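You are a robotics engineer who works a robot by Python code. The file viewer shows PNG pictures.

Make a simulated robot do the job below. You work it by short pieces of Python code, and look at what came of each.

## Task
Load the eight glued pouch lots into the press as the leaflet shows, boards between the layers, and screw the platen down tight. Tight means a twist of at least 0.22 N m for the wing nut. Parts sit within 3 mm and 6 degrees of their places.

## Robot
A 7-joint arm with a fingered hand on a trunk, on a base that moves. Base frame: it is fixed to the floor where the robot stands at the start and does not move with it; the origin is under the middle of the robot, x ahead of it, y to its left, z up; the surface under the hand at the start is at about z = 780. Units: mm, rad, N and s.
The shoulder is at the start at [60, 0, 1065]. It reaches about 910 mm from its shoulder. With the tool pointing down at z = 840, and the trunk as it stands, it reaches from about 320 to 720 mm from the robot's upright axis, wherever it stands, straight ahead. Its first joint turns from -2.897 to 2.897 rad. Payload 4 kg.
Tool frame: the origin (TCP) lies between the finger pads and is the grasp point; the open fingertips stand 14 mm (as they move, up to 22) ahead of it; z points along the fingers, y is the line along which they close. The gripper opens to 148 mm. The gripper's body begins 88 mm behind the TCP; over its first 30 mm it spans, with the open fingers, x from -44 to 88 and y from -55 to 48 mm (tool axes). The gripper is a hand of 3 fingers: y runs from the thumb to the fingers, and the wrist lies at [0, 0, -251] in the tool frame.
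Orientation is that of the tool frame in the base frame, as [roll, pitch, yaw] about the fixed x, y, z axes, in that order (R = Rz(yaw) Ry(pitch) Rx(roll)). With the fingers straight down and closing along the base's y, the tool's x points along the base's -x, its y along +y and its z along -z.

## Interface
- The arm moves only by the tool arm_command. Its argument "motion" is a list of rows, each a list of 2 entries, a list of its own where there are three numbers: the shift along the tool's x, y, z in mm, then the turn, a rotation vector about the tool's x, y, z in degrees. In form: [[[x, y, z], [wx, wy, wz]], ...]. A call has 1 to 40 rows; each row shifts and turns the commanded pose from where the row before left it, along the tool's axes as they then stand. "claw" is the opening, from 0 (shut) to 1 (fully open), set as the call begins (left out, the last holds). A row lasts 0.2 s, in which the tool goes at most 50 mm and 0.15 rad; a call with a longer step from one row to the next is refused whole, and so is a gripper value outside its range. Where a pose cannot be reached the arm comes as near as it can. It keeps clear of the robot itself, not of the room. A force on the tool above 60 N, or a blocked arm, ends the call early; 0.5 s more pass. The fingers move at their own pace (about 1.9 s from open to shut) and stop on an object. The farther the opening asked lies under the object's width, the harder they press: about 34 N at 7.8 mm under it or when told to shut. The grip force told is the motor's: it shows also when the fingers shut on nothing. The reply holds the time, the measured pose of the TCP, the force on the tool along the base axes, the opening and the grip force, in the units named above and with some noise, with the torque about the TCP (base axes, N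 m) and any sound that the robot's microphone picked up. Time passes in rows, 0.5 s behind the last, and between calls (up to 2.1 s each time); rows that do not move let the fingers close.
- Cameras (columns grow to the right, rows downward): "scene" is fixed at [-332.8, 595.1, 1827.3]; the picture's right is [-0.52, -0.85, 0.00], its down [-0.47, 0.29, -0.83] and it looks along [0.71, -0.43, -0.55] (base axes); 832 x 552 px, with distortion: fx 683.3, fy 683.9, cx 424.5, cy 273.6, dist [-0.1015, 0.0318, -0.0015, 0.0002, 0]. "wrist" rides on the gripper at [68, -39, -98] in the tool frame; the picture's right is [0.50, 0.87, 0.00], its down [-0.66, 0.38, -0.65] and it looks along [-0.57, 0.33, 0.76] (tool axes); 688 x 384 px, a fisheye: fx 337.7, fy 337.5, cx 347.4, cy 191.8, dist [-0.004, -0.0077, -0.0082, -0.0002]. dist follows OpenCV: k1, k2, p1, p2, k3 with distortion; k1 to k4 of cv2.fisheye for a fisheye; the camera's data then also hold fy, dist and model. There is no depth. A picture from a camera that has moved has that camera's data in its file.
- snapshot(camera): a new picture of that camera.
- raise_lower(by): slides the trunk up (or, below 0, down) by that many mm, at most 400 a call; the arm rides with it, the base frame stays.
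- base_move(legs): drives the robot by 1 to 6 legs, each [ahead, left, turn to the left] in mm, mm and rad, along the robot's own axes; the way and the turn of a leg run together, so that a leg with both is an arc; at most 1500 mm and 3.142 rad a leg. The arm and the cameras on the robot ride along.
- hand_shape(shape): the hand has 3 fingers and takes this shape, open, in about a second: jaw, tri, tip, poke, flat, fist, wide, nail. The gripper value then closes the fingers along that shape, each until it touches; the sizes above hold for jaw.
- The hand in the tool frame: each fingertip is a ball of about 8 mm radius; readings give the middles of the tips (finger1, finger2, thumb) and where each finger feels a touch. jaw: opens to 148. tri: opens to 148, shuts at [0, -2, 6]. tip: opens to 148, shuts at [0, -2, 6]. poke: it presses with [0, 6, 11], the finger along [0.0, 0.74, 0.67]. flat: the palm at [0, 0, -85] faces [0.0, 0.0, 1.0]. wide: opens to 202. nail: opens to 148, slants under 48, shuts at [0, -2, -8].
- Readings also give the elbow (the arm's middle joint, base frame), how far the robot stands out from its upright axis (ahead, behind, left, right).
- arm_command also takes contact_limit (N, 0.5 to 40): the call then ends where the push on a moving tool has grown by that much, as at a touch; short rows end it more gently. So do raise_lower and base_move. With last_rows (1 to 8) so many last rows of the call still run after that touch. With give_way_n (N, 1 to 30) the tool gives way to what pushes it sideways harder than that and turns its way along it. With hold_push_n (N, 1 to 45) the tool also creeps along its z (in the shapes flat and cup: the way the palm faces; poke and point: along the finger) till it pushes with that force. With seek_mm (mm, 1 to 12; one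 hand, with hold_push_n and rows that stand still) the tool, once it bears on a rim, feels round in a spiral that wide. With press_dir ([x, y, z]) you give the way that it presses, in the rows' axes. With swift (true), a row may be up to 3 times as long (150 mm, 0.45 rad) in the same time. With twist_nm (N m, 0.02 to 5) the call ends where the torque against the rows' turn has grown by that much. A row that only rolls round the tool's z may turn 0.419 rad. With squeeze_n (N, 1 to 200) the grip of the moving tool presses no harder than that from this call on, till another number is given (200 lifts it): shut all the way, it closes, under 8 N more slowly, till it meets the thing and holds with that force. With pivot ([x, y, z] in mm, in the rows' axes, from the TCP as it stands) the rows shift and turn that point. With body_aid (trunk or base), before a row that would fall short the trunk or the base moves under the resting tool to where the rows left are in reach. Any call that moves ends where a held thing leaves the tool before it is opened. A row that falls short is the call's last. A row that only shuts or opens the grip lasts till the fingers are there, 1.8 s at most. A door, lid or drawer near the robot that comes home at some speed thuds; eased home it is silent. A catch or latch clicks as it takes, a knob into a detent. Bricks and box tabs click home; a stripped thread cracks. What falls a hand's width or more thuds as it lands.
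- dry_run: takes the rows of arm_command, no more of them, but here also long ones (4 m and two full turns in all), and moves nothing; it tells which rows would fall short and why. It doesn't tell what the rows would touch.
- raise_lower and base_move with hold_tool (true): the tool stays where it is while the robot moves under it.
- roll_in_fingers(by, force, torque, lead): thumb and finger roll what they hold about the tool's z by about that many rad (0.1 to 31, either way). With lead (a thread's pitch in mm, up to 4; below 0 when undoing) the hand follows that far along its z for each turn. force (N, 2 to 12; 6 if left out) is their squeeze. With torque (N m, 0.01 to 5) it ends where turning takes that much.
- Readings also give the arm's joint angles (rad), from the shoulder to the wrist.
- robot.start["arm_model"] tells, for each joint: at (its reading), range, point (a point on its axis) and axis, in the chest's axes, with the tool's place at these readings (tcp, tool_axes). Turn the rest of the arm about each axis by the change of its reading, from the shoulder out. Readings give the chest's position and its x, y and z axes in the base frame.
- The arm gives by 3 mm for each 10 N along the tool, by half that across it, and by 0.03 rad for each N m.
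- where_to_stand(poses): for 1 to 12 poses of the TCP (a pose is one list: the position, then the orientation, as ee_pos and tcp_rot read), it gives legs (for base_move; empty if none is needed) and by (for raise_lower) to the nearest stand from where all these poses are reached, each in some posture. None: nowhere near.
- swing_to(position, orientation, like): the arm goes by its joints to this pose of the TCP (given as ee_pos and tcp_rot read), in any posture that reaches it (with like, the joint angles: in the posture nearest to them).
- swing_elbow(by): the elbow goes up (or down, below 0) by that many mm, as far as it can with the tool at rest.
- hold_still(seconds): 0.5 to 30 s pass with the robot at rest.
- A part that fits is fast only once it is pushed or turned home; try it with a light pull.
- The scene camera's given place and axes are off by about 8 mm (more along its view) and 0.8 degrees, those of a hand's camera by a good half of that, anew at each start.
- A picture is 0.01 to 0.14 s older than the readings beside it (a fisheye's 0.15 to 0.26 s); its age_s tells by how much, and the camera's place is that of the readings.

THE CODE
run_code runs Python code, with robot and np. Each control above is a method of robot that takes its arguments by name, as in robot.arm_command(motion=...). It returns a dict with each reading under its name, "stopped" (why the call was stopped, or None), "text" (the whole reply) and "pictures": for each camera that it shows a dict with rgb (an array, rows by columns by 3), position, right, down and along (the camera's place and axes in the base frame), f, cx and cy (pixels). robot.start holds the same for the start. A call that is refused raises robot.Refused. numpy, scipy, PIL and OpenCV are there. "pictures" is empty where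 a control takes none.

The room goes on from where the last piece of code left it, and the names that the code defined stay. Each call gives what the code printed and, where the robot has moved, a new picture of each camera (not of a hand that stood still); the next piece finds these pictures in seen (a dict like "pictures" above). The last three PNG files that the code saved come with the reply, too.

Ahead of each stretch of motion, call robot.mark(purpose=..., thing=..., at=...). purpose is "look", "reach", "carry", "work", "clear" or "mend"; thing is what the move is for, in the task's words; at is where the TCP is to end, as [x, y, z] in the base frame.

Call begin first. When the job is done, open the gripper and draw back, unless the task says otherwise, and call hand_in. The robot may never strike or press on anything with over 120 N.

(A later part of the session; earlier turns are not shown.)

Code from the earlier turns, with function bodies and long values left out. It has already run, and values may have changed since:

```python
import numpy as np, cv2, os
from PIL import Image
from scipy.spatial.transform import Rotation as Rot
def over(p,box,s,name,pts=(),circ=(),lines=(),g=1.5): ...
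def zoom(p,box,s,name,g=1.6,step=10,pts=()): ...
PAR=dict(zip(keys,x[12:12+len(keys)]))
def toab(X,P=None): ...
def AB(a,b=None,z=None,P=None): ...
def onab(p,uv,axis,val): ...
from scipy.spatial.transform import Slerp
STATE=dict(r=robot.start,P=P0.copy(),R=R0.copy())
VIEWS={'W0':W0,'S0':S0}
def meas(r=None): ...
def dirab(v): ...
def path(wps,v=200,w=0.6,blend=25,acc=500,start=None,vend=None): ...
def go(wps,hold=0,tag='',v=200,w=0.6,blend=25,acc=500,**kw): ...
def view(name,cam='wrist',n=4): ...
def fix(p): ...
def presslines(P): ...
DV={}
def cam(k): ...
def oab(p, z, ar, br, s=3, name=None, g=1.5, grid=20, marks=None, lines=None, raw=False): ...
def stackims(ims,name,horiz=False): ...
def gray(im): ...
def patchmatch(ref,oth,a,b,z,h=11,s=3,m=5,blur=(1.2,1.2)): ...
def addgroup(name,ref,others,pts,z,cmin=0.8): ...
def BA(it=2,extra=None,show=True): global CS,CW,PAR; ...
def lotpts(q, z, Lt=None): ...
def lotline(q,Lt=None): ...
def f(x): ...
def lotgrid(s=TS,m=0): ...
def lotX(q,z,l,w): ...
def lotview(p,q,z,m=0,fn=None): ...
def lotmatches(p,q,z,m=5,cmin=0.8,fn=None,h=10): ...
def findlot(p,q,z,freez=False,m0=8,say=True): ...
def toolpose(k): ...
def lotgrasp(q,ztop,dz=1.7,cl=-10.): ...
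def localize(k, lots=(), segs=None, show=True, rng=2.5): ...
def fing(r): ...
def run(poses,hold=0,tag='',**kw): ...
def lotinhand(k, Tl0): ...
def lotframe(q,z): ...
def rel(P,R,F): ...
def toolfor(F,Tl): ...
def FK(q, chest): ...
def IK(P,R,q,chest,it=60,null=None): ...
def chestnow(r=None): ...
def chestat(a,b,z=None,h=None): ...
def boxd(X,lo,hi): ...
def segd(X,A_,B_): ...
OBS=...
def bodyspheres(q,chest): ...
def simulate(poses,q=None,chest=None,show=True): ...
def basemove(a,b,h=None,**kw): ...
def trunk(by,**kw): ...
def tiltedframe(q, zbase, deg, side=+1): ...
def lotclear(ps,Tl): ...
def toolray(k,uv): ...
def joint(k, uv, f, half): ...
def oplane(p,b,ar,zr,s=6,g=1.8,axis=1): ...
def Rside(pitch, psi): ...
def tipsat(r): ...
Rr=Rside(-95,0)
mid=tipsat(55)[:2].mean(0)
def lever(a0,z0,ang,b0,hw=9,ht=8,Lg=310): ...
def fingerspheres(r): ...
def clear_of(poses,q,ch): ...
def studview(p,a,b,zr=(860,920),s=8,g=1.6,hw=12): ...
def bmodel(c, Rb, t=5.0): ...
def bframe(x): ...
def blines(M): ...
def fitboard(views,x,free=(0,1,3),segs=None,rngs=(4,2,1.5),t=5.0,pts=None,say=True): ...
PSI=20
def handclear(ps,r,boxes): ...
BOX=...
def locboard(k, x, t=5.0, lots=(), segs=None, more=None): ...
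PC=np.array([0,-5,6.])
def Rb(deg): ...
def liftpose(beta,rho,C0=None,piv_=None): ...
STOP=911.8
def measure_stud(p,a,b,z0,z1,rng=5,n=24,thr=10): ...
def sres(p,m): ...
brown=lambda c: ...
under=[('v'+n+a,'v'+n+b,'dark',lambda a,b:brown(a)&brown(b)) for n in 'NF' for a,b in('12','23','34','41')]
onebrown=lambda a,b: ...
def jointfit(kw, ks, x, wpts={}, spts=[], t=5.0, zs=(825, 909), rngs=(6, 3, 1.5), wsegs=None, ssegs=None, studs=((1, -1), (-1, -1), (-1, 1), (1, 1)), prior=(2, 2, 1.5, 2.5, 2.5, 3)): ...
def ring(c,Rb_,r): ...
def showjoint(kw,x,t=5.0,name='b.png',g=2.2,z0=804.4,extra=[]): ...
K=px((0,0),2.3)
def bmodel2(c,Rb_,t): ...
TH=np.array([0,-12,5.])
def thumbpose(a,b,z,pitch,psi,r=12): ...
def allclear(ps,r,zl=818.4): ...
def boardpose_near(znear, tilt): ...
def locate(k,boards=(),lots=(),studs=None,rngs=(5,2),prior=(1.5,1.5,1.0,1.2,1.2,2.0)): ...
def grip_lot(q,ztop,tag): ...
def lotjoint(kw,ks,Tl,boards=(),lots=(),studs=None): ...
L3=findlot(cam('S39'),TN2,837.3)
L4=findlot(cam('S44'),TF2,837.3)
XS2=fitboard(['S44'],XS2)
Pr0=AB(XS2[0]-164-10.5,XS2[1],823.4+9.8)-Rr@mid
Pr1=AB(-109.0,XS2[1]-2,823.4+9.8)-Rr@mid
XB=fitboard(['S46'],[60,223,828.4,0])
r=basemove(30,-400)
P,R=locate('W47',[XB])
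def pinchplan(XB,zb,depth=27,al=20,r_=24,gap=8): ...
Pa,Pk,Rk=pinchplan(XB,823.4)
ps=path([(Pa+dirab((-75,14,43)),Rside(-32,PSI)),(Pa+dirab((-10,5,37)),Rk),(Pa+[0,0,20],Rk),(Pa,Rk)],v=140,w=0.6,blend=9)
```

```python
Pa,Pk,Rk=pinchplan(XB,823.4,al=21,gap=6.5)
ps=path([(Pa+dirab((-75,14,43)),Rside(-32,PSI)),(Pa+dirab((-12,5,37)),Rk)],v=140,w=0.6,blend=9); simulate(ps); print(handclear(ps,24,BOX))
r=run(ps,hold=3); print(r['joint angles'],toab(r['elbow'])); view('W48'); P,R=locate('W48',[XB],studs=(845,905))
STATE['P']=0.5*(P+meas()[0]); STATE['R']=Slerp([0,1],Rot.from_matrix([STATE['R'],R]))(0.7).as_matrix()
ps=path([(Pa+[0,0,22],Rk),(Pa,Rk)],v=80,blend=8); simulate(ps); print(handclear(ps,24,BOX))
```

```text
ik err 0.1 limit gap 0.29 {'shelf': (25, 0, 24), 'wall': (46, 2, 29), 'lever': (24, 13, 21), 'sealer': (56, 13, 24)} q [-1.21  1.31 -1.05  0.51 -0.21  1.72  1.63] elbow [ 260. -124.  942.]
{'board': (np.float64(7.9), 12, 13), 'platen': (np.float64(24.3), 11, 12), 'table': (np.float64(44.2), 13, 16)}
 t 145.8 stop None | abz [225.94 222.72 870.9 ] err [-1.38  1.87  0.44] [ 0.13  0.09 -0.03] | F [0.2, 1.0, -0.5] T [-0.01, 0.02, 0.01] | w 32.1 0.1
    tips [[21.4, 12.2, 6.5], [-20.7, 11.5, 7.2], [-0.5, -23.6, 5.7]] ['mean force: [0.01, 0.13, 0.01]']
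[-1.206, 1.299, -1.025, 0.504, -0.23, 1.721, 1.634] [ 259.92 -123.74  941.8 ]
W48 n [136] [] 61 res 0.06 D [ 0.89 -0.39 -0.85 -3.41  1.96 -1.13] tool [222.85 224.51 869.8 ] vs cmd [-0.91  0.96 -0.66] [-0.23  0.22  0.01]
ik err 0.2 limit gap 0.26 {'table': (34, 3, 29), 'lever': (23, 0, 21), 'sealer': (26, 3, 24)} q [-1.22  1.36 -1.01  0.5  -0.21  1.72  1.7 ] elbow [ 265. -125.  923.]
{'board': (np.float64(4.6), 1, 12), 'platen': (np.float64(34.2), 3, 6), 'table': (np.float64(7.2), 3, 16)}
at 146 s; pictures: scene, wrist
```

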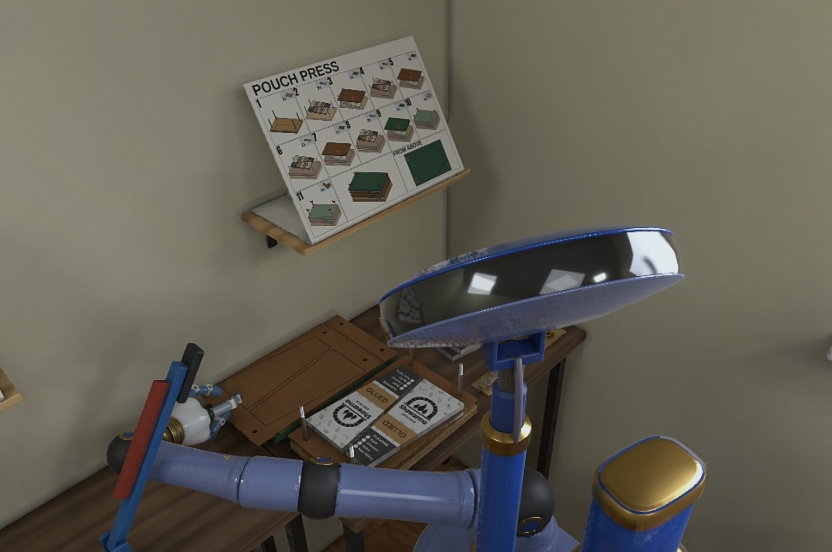

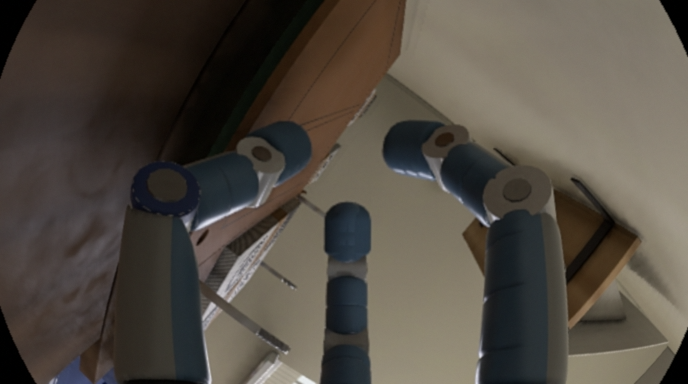

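```python
r=run(ps)
r=go([(Pk,Rk)],v=25,acc=150,contact_limit=3); assert not r['stopped']
r=run([],hold=3,claw=0.0,squeeze_n=14); assert r['gripper_force']>8
robot.mark(purpose='carry',thing='second board onto the studs',at=AB(135,0,844).tolist())
C0=STATE['P']+STATE['R']@PC; C0=C0+[0,0,825.9-C0[2]]; piv=AB(XB[0]-164,XB[1],823.4)
ps=path([liftpose(2.5,-17,C0,piv),liftpose(5.5,-6,C0,piv),liftpose(8.5,6,C0,piv),liftpose(11.5,20,C0+dirab((0,-3,0)),piv)],v=70,w=0.4,blend=10); simulate(ps)
r=run(ps,hold=2); view('S49','scene',6)
x=fitboard(['S49'],[XB[0]-4.5,XB[1]-1,863,0.5,10.3,3.9],free=range(6),rngs=(6,3,2))
```

```text
t 147.0 stop None | abz [236.61 216.01 832.8 ] err [-2.67  0.14 -0.66] [ 0.03  0.02 -0.09] | F [-0.2, -1.1, -1.2] T [0.02, -0.01, -0.01] | w 32.1 0.1
    tips [[21.4, 12.2, 6.5], [-20.7, 11.5, 7.2], [-0.5, -23.6, 5.7]] []
 t 149.3 stop None | abz [194.51 221.92 833.7 ] err [-2.47 -0.94  0.24] [ 0.13  0.09 -0.03] | F [-0.4, 0.4, 0.2] T [0.03, 0.04, -0.01] | w 32.1 0.0
    tips [[21.4, 12.2, 6.5], [-20.7, 11.5, 7.2], [-0.5, -23.6, 5.7]] []
 t 151.1 stop None | abz [197.6  221.63 832.8 ] err [-3.57  1.96 -0.66] [ 0.16  0.04 -0.03] | F [-1.0, 3.3, 0.4] T [0.0, -0.05, -0.02] | w 4.8 13.6
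    tips [[5.0, 5.0, 4.3], [-5.6, 5.0, 4.6], [0.0, -13.7, 7.2]] ['mean force: [-0.68, 1.63, -0.23]', 'touch: [-, -, [-1.4, -11.0, 8.5]]']
ik err 0.2 limit gap 0.42 {'wall': (51, 7, 29), 'table': (31, 7, 24), 'lever': (48, 1, 21), 'sealer': (45, 4, 24)} q [-1.34  1.47 -1.22  0.8  -0.48  1.59  1.81] elbow [ 291. -154.  893.]
 t 153.2 stop None | abz [189.72 219.76 889.1 ] err [-0.21 -1.4   0.55] [0.   0.23 0.17] | F [-0.1, 0.0, -2.5] T [0.24, 0.13, -0.03] | w 5.2 14.0
    tips [[5.0, 5.0, 4.3], [-5.4, 4.9, 4.2], [0.7, -11.4, 4.9]] ['mean force: [-0.14, -0.26, -2.19]', 'touch: [[24.1, 8.2, -19.0], [-34.8, 12.3, -40.8], [-0.7, -6.0, 5.5]]']
board [ 54.57 222.91 864.17   0.65  10.54   3.66] n [160] res 0.04
at 153 s; pictures: scene, wrist
```

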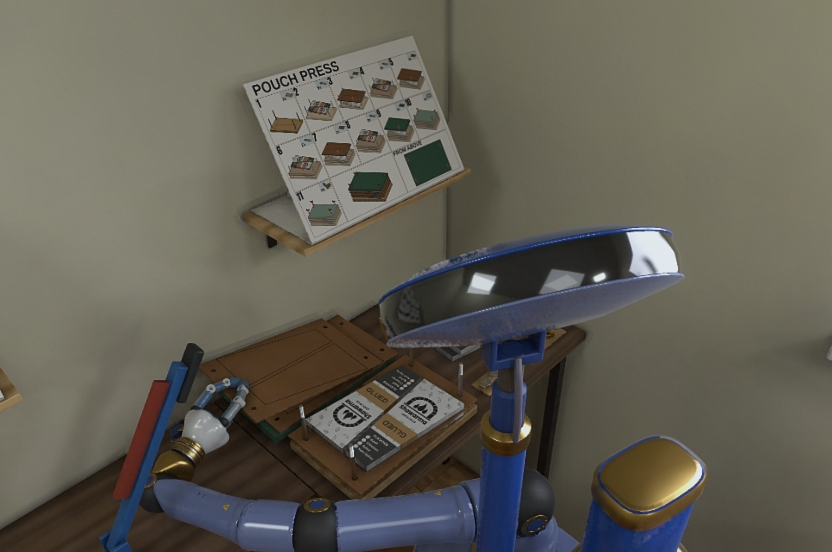

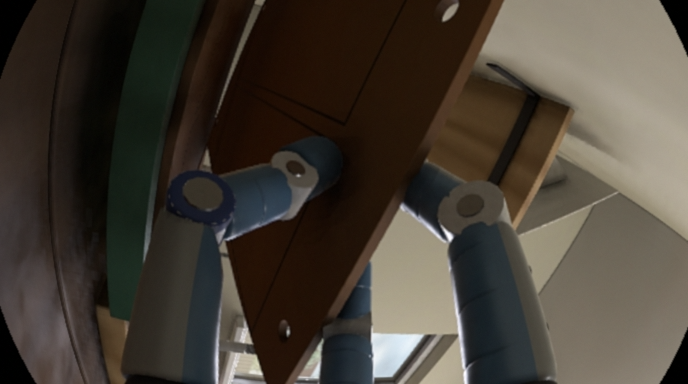

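```python
zoom(VIEWS['W47'],(0,150,180,384),4,'a.png',g=2); zoom(VIEWS['W45'],(0,150,180,384),4,'b.png',g=2); zoom(VIEWS['W22'],(0,150,180,384),4,'c.png',g=2)
stackims([Image.open(n) for n in('a.png','b.png')],'d.png',True)
for n in 'abc': os.remove(n+'.png')
P,R=STATE['P'],STATE['R']; TB=rel(P,R,bframe(x))
wp=[toolfor(bframe(v),TB) for v in([56,219,890,0.3,5.5,2],[56,205,930,0,-0.8,-1.1],[56,150,931,0,-0.8,-1.1],[45,15,930,0,-0.8,-1.1],[-1,0.5,926,0,-0.8,-1.1])]
ps=path(wp,v=100,w=0.3,blend=18,acc=200); q=simulate(ps); print(len(ps))
for uv in((60,215),(20,200),(60,360),(95,290)): print(uv,onab(cam('W47'),uv,2,450),onab(cam('W47'),uv,2,850))
```

```text
ik err 0.1 limit gap 0.42 {'wall': (52, 0, 29), 'table': (28, 2, 24), 'sealer': (48, 1, 24), 'studs': (45, 17, 28)} q [-2.11  1.31 -1.3   1.95 -0.61  1.31  1.96] elbow [ 337. -397.  948.]
18
(60, 215) [ 699.72 -740.05  450.  ] [236.74  48.04 850.  ]
(20, 200) [ 966.91 -848.44  450.  ] [293.67  24.94 850.  ]
(60, 360) [ 1944.64 -5357.52   450.  ] [ 502.02 -935.92  850.  ]
(95, 290) [  586.61 -1197.31   450.  ] [212.63 -49.4  850.  ]
at 153 s; pictures: d.png
```

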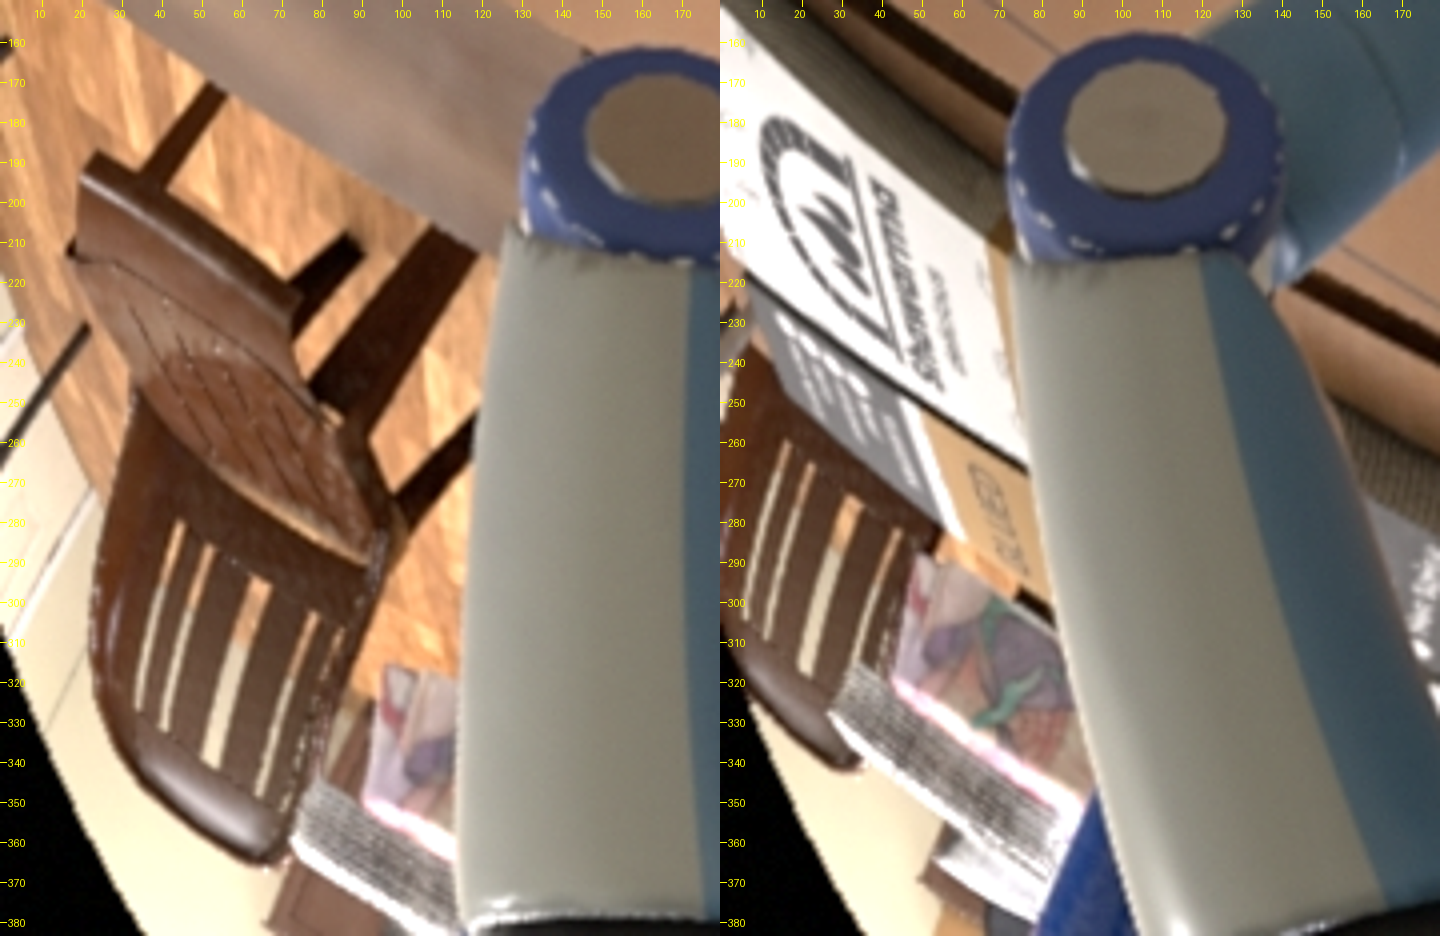

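```python
run([],hold=1,claw=0.0,squeeze_n=200)
i=[k for k,(P,R) in enumerate(ps) if toab(P)[2]>927][0]
r=run(ps,hold=3); view('W50',n=8); view('S50','scene',8); print(r['joint angles'],toab(r['elbow']))
x=fitboard(['S50'],[0,0,925,0,0,0],free=range(6),rngs=(5,3,1.5))
DV['W50']=np.zeros(6); showjoint('W50',x,z0=823.3)
```

```text
t 153.9 stop None | abz [189.84 219.69 889.  ] err [-0.31 -1.3   0.45] [0.13 0.25 0.12] | F [0.0, 0.3, -2.8] T [0.3, 0.12, 0.05] | w 5.3 34.1
    tips [[4.5, 4.8, 5.7], [-5.1, 4.4, 5.4], [-0.1, -9.7, 4.0]] ['mean force: [-0.24, 0.19, -2.81]', 'touch: [[23.5, 8.9, -18.9], [-35.3, 11.9, -41.7], [-0.1, -6.2, 6.4]]']
 t 158.7 stop None | abz [139.74  -2.68 923.5 ] err [-1.13  1.94  0.15] [0.25 0.19 0.19] | F [0.2, -0.1, -2.2] T [0.37, 0.14, -0.01] | w 5.2 33.8
    tips [[4.5, 4.8, 5.7], [-5.1, 4.4, 5.4], [-0.1, -9.7, 4.0]] ['mean force: [0.36, -0.22, -2.96]', 'touch: [[24.2, 10.2, -19.7], [-34.4, 11.7, -42.5], [-0.6, -6.4, 4.9]]']
[-1.909, 0.937, -0.916, 1.946, -0.922, 1.602, 2.262] [ 297.1  -336.42 1050.9 ]
board [  1.65   1.07 925.32  -0.2   -0.54  -0.24] n [176] res 0.03
at 159 s; pictures: scene, wrist, b.png
```

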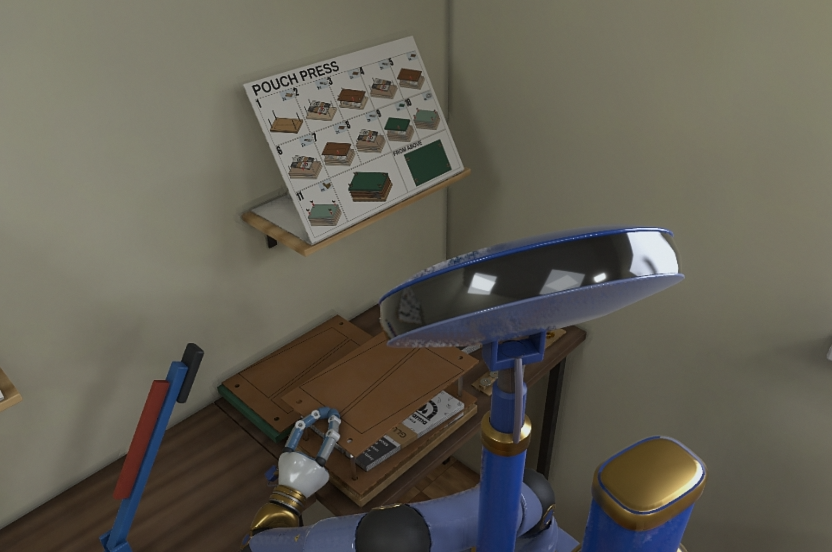

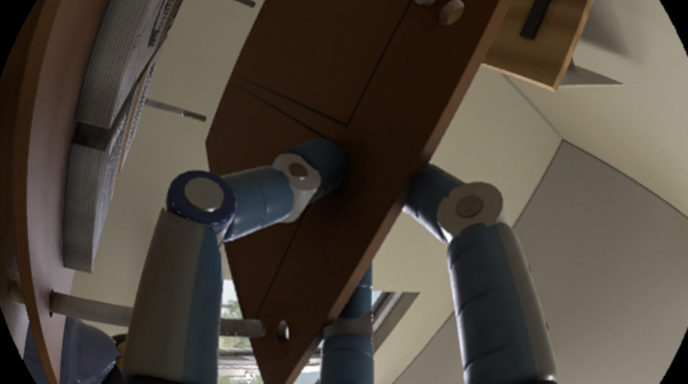

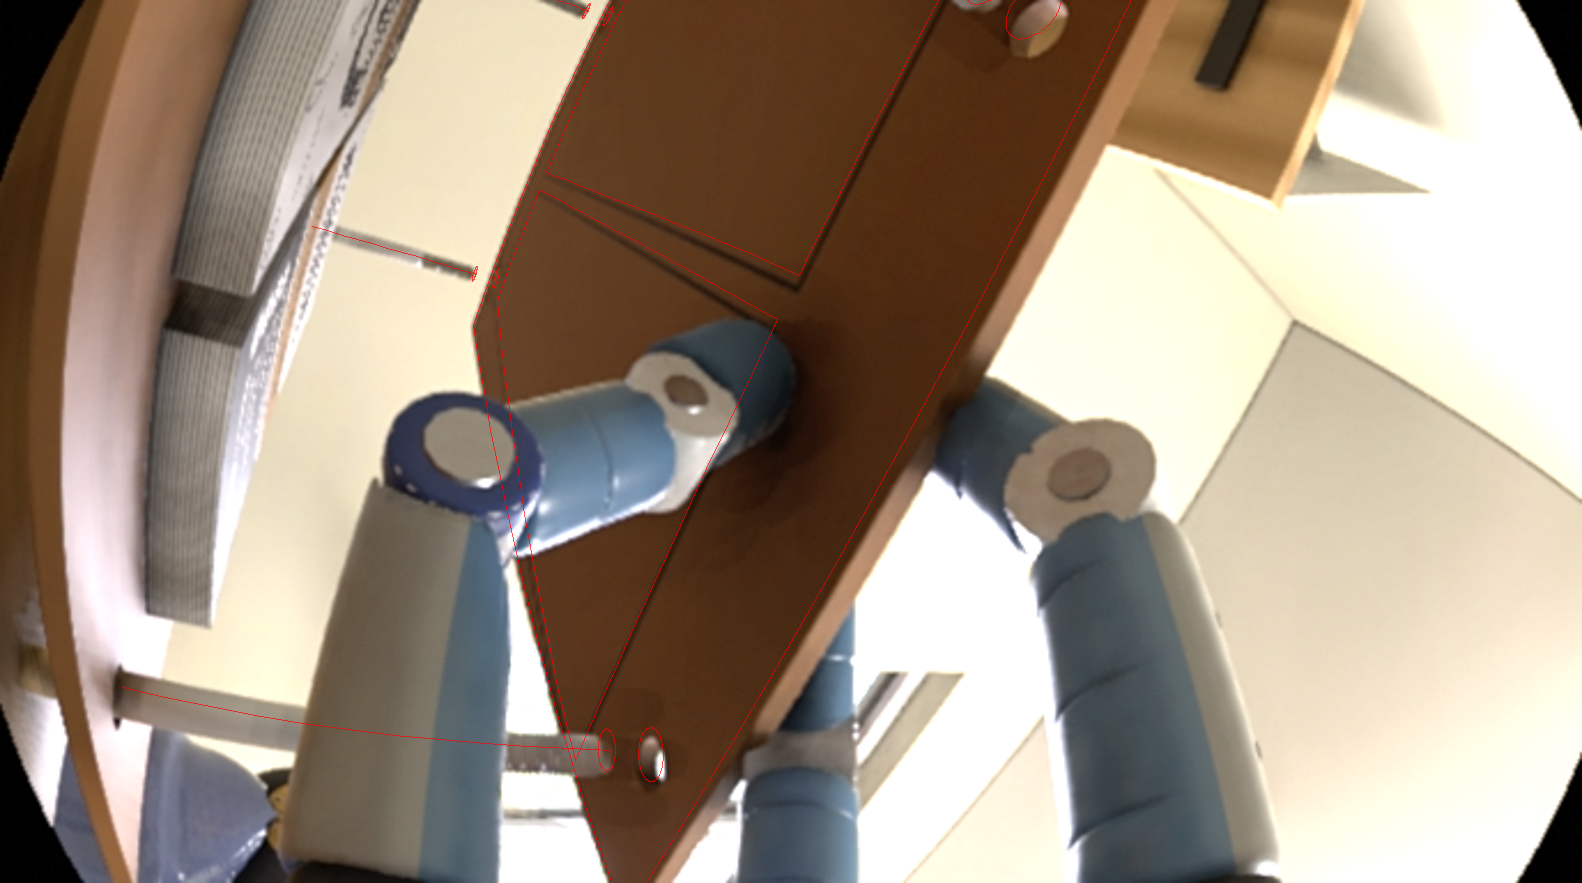

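```python
lp3=lotpts(L3[:3],837.3); lp4=lotpts(L4[:3],837.3)
sp=[(AB(PAR['sa'],-PAR['sb'],STOP),K(611,755)),(AB(-PAR['sa'],-PAR['sb'],STOP),K(475,273)),(AB(-PAR['sa'],PAR['sb'],STOP),K(588,11)),(AB(PAR['sa'],-PAR['sb'],823.3),K(119,696)),(lp3['N-'],K(213,627)),(lp3['N+'],K(240,345)),(lp4['W+'],K(254,296))]
x=jointfit('W50','S50',x,wpts={'gFL':K(1038,28),'gNL':K(652,759),'vN3':K(797,288),'uNR':K(473,325)},spts=sp,zs=(835,909))
showjoint('W50',x,z0=823.3)
```

```text
board [  2.09   0.49 926.01  -0.17  -0.53  -0.28] D [ 2.13 -0.02 -0.25 -4.09  3.36 -4.88] res scene 0.04 under 0.06 289 studs 0.12 37
NR [ 1.85  0.91 10.9 ] NL [1.83 0.03 8.2 ] FR [ 2.26  0.91 10.22] FL [2.25 0.02 7.52]
at 159 s; pictures: b.png
```

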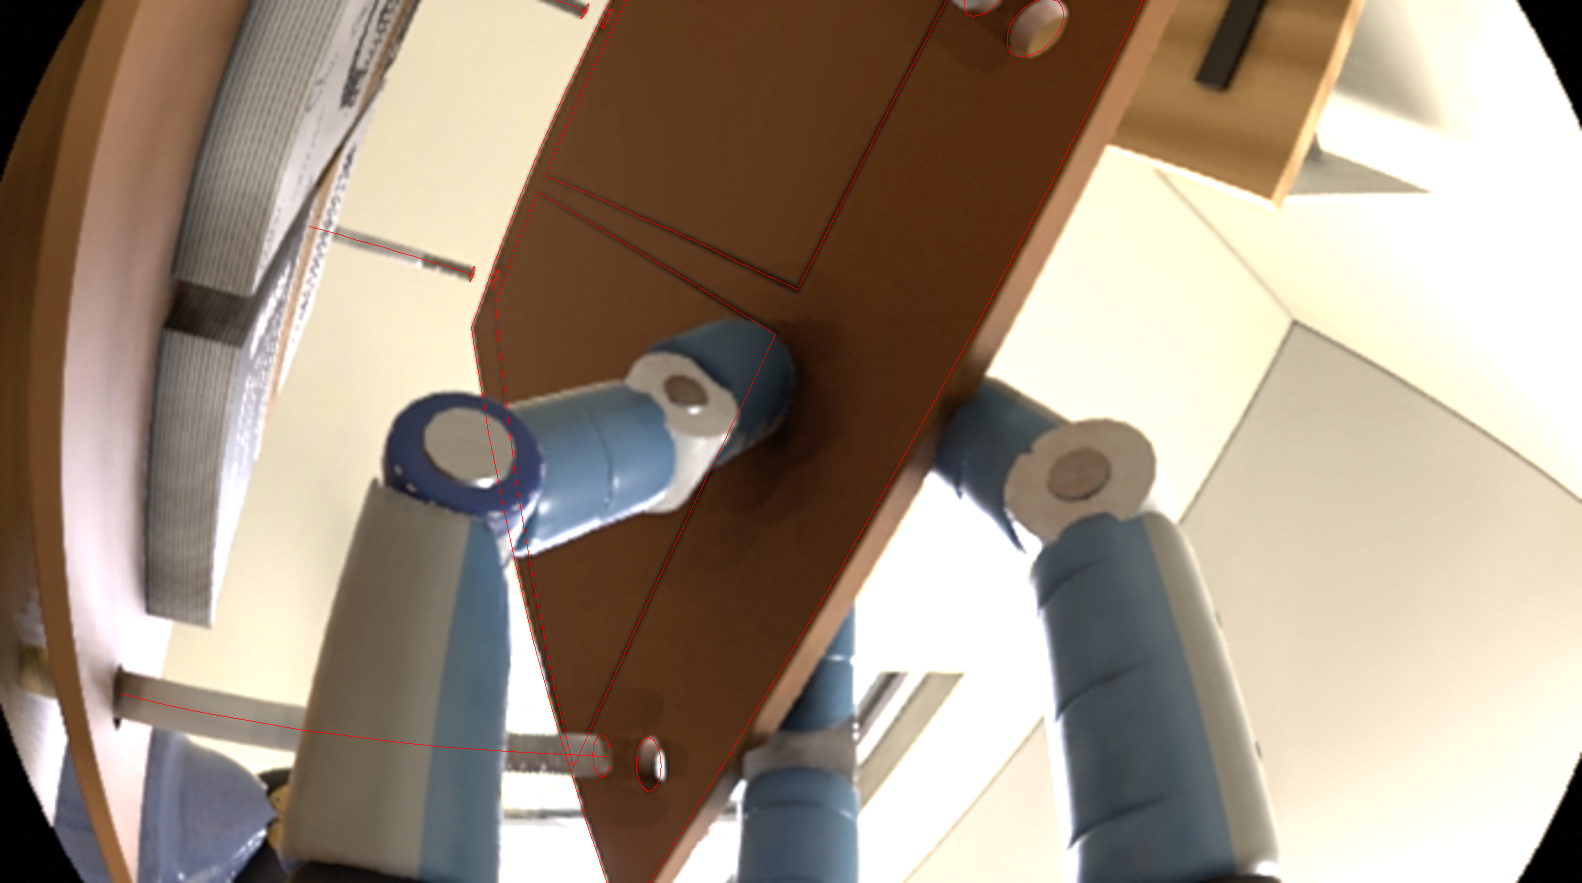

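```python
TB=rel(STATE['P'],STATE['R'],bframe(x))
r=go([toolfor(bframe([0,-0.3,921,0,0,0]),TB),toolfor(bframe([0,-0.3,905,0,0,0]),TB)],v=15,acc=100,blend=2,contact_limit=2.5,hold=1); assert not r['stopped']
view('S51','scene',4); x2=fitboard(['S51'],[0,0,905,0,0,0],free=range(6),rngs=(4,2,1.5)); assert abs(x2[4])<1 and abs(x2[5])<1
def allclear(ps,r,zl=818.4,zb=804.4):
    S_,rad=fingerspheres(r); S_=np.r_[S_,[[73,-42,-103],[0,0,-112]]]; rad=np.r_[rad,17,48]; rows=[]
    for P,R in ps:
        X=toab(P+S_@R.T)
        rows.append([(OBS['studs'](X)-rad).min(),(boxd(X,(-164,-103.5,780),(164,103.5,zb))-rad).min(),(boxd(X,(-122.5,-101,800),(122.5,101,zl))-rad).min(),(OBS['table'](X)-rad).min()])
    print('min studs/board/lots/table',np.round(np.array(rows).min(0)))
w1=toolfor(boardpose_near(899.5,4.5),TB); allclear([w1],9,837.3,823.3); print(toab(w1[0]+w1[1]@TH))
r=go([w1],v=25,w=0.2,contact_limit=5); assert not r['stopped']
D=19
ps2=path([thumbpose(132,3,863+D,8,18,17),thumbpose(134,3,848+D,-5,15,17),thumbpose(137,3,829+D,-22,15,17.5),thumbpose(151,1,817.5+D,-30,15,17.5),thumbpose(163,-2,816.5+D,-30,15,18)],v=28,w=0.28,blend=4); allclear(ps2,17.5,837.3,823.3); simulate(ps2)
r=run(ps2,claw=0.135,contact_limit=12,hold=1); view('S52','scene',4); x=fitboard(['S52'],[0,0,843,0,0.5,0],free=range(6),rngs=(5,3,1.5))
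```

```text
t 160.7 stop None | abz [136.64  -3.84 904.1 ] err [-1.62  0.74  0.52] [-0.05  0.02  0.24] | F [0.0, -0.3, -2.7] T [0.32, 0.09, -0.01] | w 5.2 33.9
    tips [[4.5, 4.8, 5.7], [-5.1, 4.4, 5.4], [-0.1, -9.7, 4.0]] ['touch: [[25.1, 10.2, -20.1], [-34.2, 12.1, -41.8], [0.2, -6.3, 5.6]]']
board [ -1.71   0.31 905.45  -0.26  -0.29   0.09] n [176] res 0.03
min studs/board/lots/table [ 5.  6. 24. 32.]
[127.83   0.03 886.71]
 t 161.8 stop None | abz [134.76  -4.16 897.6 ] err [-1.79 -0.95  0.4 ] [-0.15 -0.14  0.01] | F [-0.6, 0.5, -2.0] T [0.13, 0.06, -0.02] | w 5.2 33.5
    tips [[4.5, 4.8, 5.7], [-5.1, 4.4, 5.4], [-0.1, -9.7, 4.0]] ['touch: [[24.4, 7.5, -20.8], -, [-0.1, -4.9, 5.1]]']
min studs/board/lots/table [ 7.  3. 10. 38.]
ik err 0.2 limit gap 0.43 {'table': (38, 0, 29), 'studs': (50, 0, 28)} q [-1.77  0.61 -0.82  1.79 -0.5   1.44  2.18] elbow [ 223. -304. 1133.]
 t 164.2 stop stopped in row 10: the force on the tool changed by as much as was asked; the commanded pose now lies on the row's line, as far along as the tool got | abz [137.91  -0.9  883.7 ] err [  5.59 -20.24  29.86] [-17.73 -10.47  -0.09] | F [-1.0, 1.4, 8.9] T [-0.08, -0.05, -0.01] | w 18.6 0.0
    tips [[14.7, 11.6, 6.9], [-15.3, 12.6, 7.0], [0.2, -17.9, 6.3]] ['touch: [[14.6, 5.7, 7.3], [-14.7, 5.2, 9.2], -]', "stopped in row 10: the force on the tool changed by as much as was asked; the commanded pose now lies on the row's line, as far along as the tool got"]
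board [ 654.78 -591.51 1638.85  225.15 -205.39 -129.98] n [22] res 0.11
at 164 s; pictures: scene, wrist
```

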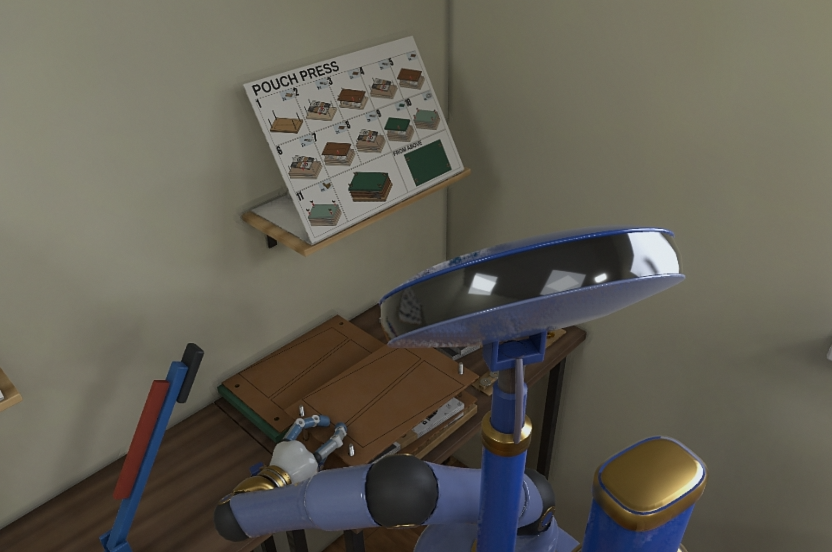

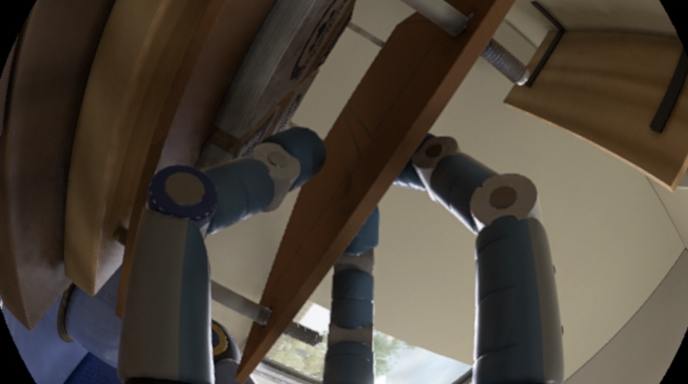

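```python
view('W52',n=8); view('S52','scene',8)
for g in([0,0,880,0,0,0],[0,0,875,0,2,0],[0,0,885,0,-2,0]):
    x=fitboard(['S52'],g,free=(2,4,5),rngs=(6,4,2))
x=fitboard(['S52'],x,free=range(6),rngs=(2,1.5))
over(cam('S52'),(270,310,500,500),6,'a.png',lines=blines(bmodel(*bframe(x)))+presslines(PAR)[-4:]+presslines(PAR)[:1],g=1.9)
DV['W52']=np.zeros(6); showjoint('W52',x,z0=823.3)
```

```text
board [  0.     0.   888.97   0.     0.54   0.07] n [179] res 0.05
board [  0.     0.   888.97   0.     0.54   0.07] n [179] res 0.05
board [  0.     0.   888.97   0.     0.54   0.07] n [179] res 0.05
board [ -0.13   0.93 887.84   0.47  -0.02   0.07] n [179] res 0.03
at 164 s; pictures: a.png, b.png
```

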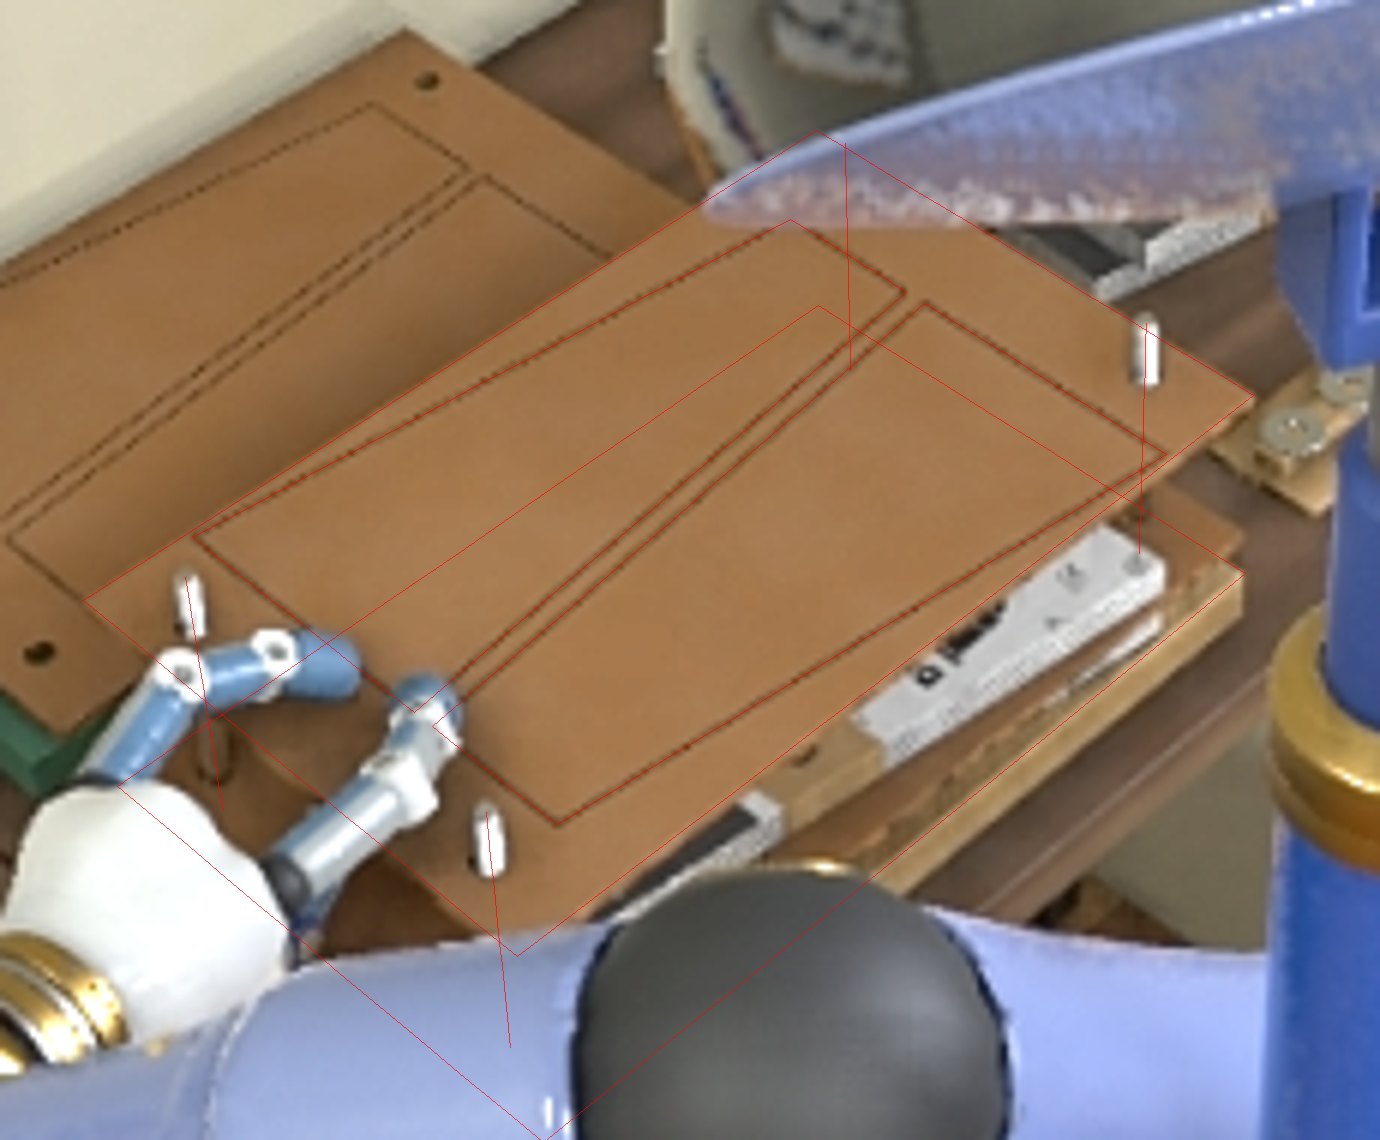

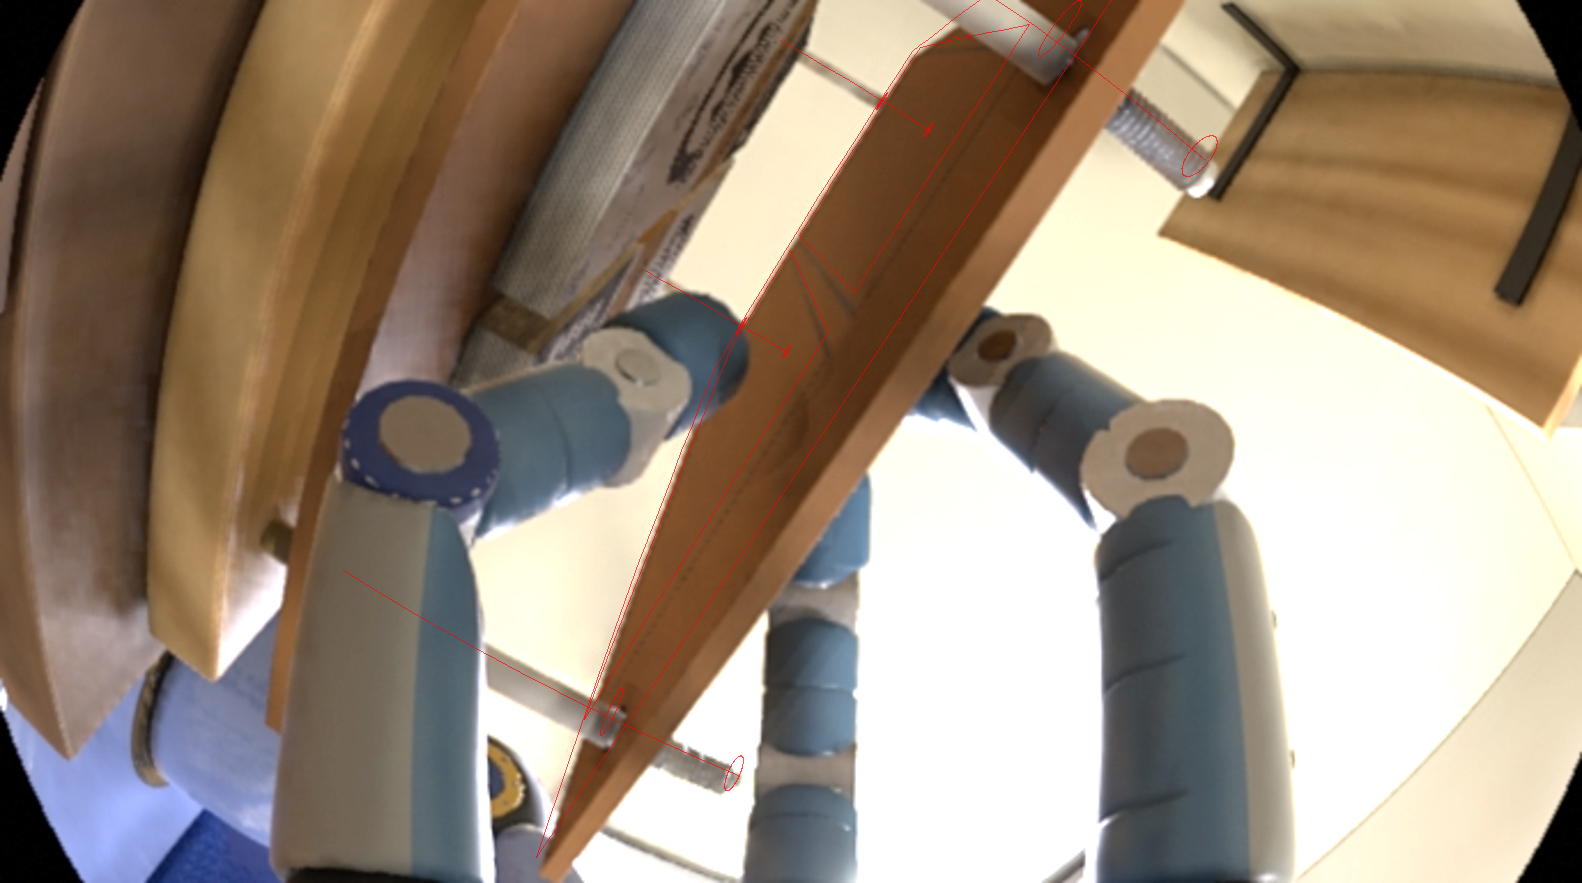

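```python
sp=[(AB(PAR['sa'],-PAR['sb'],STOP),K(730,780)),(AB(PAR['sa'],PAR['sb'],STOP),K(1206,184)),(AB(PAR['sa'],-PAR['sb'],804.4),K(270,537)),(AB(164.1,-103.5,804.4),K(214,680)),(lp4['W+'],K(553,320))]
x=jointfit('W52','S52',x,wpts={'uNL':K(541,868),'vN3':K(858,315),'vF2':K(831,358),'uFR':K(921,46)},spts=sp,zs=(835,909),wsegs=[(a,b,k,None) for a,b,k,t in under]+[('uNR','uNL','edge',None),('uNR','uFR','edge',None),('uNL','uFL','edge',None),('cNL','cFL','edge',None)])
showjoint('W52',x,z0=823.3)
```

```text
board [  0.47   0.28 888.67   0.38   0.1    0.04] D [ 2.96  0.1  -1.39 -1.94  1.96 -3.32] res scene 0.03 under 0.31 389 studs 0.1 38
NR [  0.94  -0.68 -28.43] NL [  0.93   1.26 -27.93] FR [  0.02  -0.68 -28.34] FL [  0.01   1.25 -27.84]
at 164 s; pictures: b.png
```

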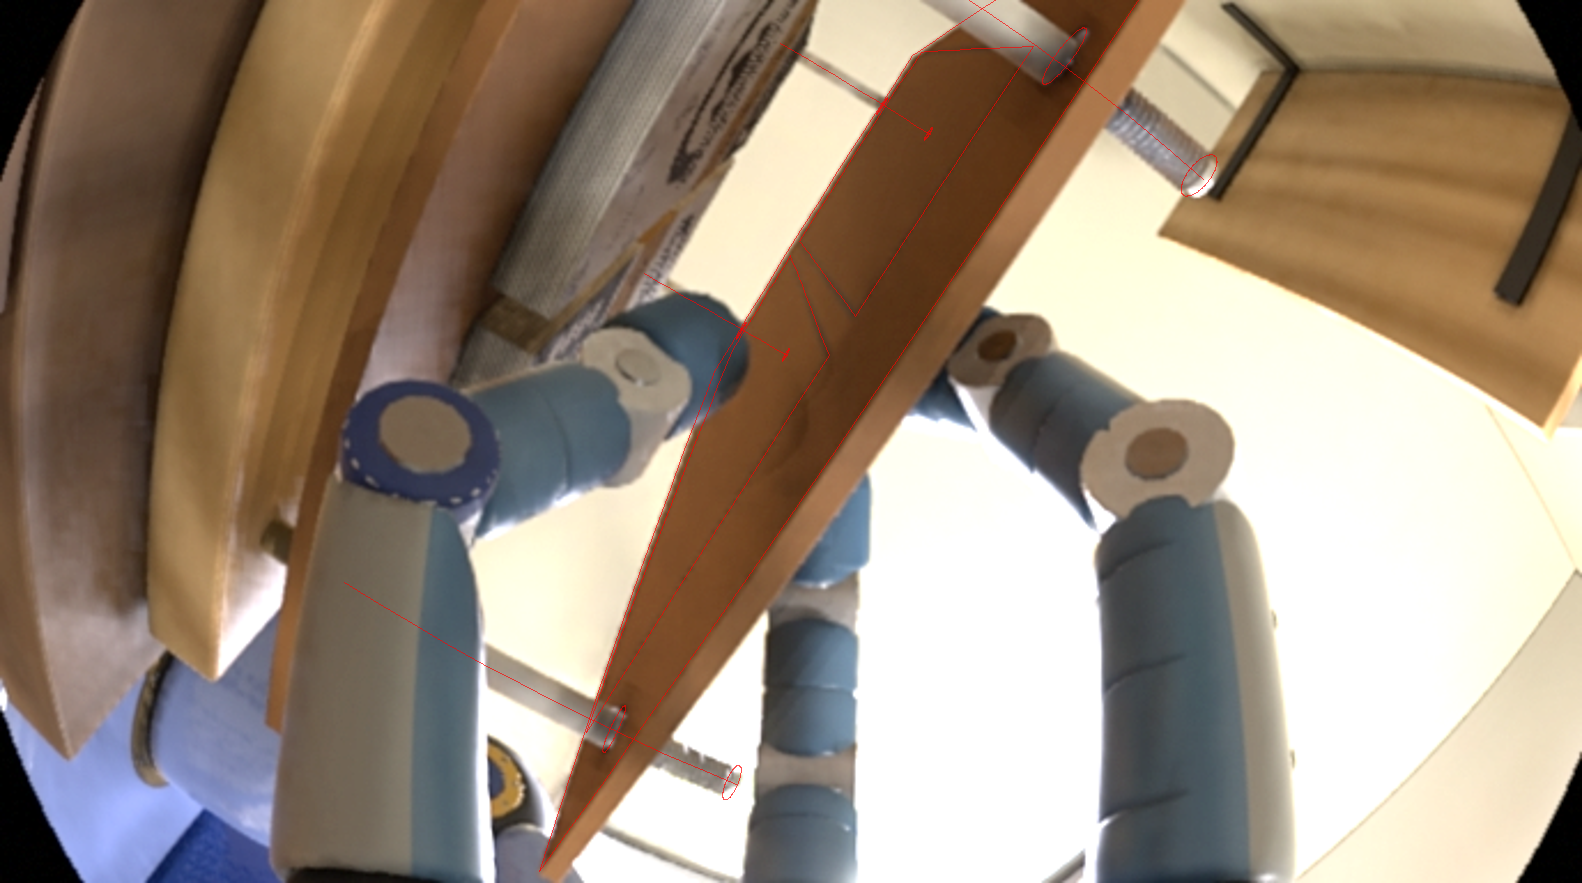

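```python
robot.mark(purpose='mend',thing='second board, centre its holes on the studs',at=(STATE['P']+dirab((-2,-2.7,1))).tolist())
P,R=STATE['P'],STATE['R']
r=run([(P+dirab((-0.5,-0.7,0.3)),R),(P+dirab((-1.0,-1.4,0.3)),R),(P+dirab((-1.5,-2.1,0.3)),R),(P+dirab((-2,-2.7,0.3)),R)],hold=3)
view('W53',n=6); view('S53','scene',6)
best=None
for g in([0,0,888,0,0,0],[0,0,884,0,-1.3,0],[0,0,866,0,6,0]):
    y=fitboard(['S53'],g,free=(2,4,5),rngs=(6,4,2))
```

```text
t 165.9 stop None | abz [137.16  -3.08 885.7 ] err [0.17 1.35 1.7 ] [-0.17 -0.17  0.29] | F [2.9, 2.0, 14.7] T [-0.15, -0.11, 0.04] | w 19.9 0.0
    tips [[16.5, 10.1, 5.4], [-14.3, 9.5, 5.4], [0.2, -17.9, 6.3]] ['mean force: [2.54, 2.03, 14.51]', 'touch: [[16.8, 3.9, 10.2], [-14.4, 4.3, 11.4], -]']
board [  0.     0.   888.95   0.     0.53   0.07] n [178] res 0.06
board [  0.     0.   888.95   0.     0.53   0.07] n [178] res 0.06
board [  0.     0.   888.93   0.     0.54   0.07] n [179] res 0.05
at 166 s; pictures: scene, wrist
```

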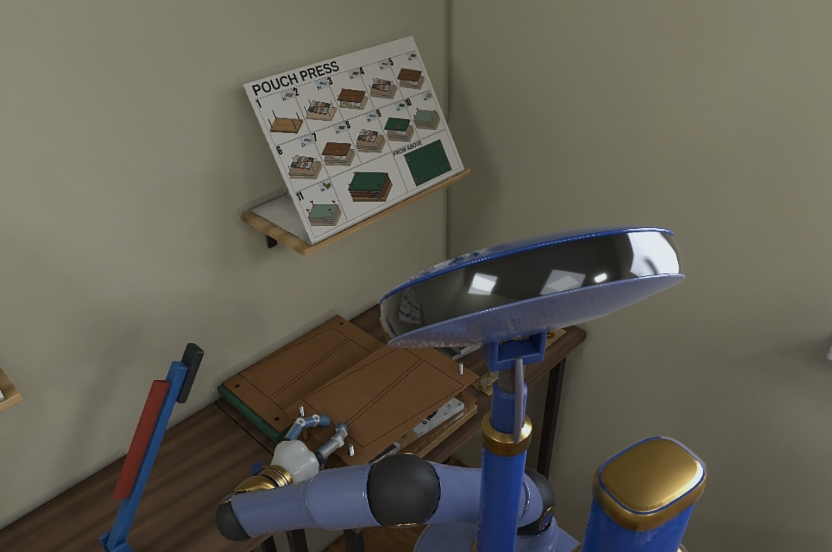

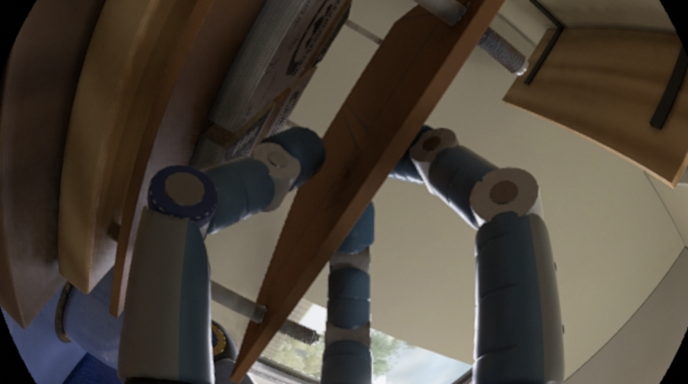

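```python
P,R=STATE['P'],STATE['R']
r=go([(P+dirab((1,1,4)),R),(P+dirab((1,1.5,11.5)),R)],v=15,acc=100,blend=1,hold=3)
view('W54',n=6); view('S54','scene',6)
y=fitboard(['S54'],[0.47,0.28,889,0.38,0.3,0],free=(2,4,5),rngs=(6,4,2)); y=fitboard(['S54'],y,free=range(6),rngs=(2,1.5))
```

```text
t 168.0 stop None | abz [137.61  -1.71 894.1 ] err [ 0.19  0.78 -1.4 ] [0.23 0.07 0.17] | F [0.1, 0.0, 0.0] T [0.01, 0.01, 0.0] | w 19.7 0.0
    tips [[15.7, 7.7, 6.2], [-16.6, 6.5, 6.2], [0.2, -17.9, 6.3]] ['mean force: [0.34, -0.21, 1.11]']
board [  0.47   0.28 888.64   0.38   0.07   0.05] n [176] res 0.04
board [ -0.2    0.98 887.73   0.48  -0.04   0.08] n [176] res 0.03
at 168 s; pictures: scene, wrist
```

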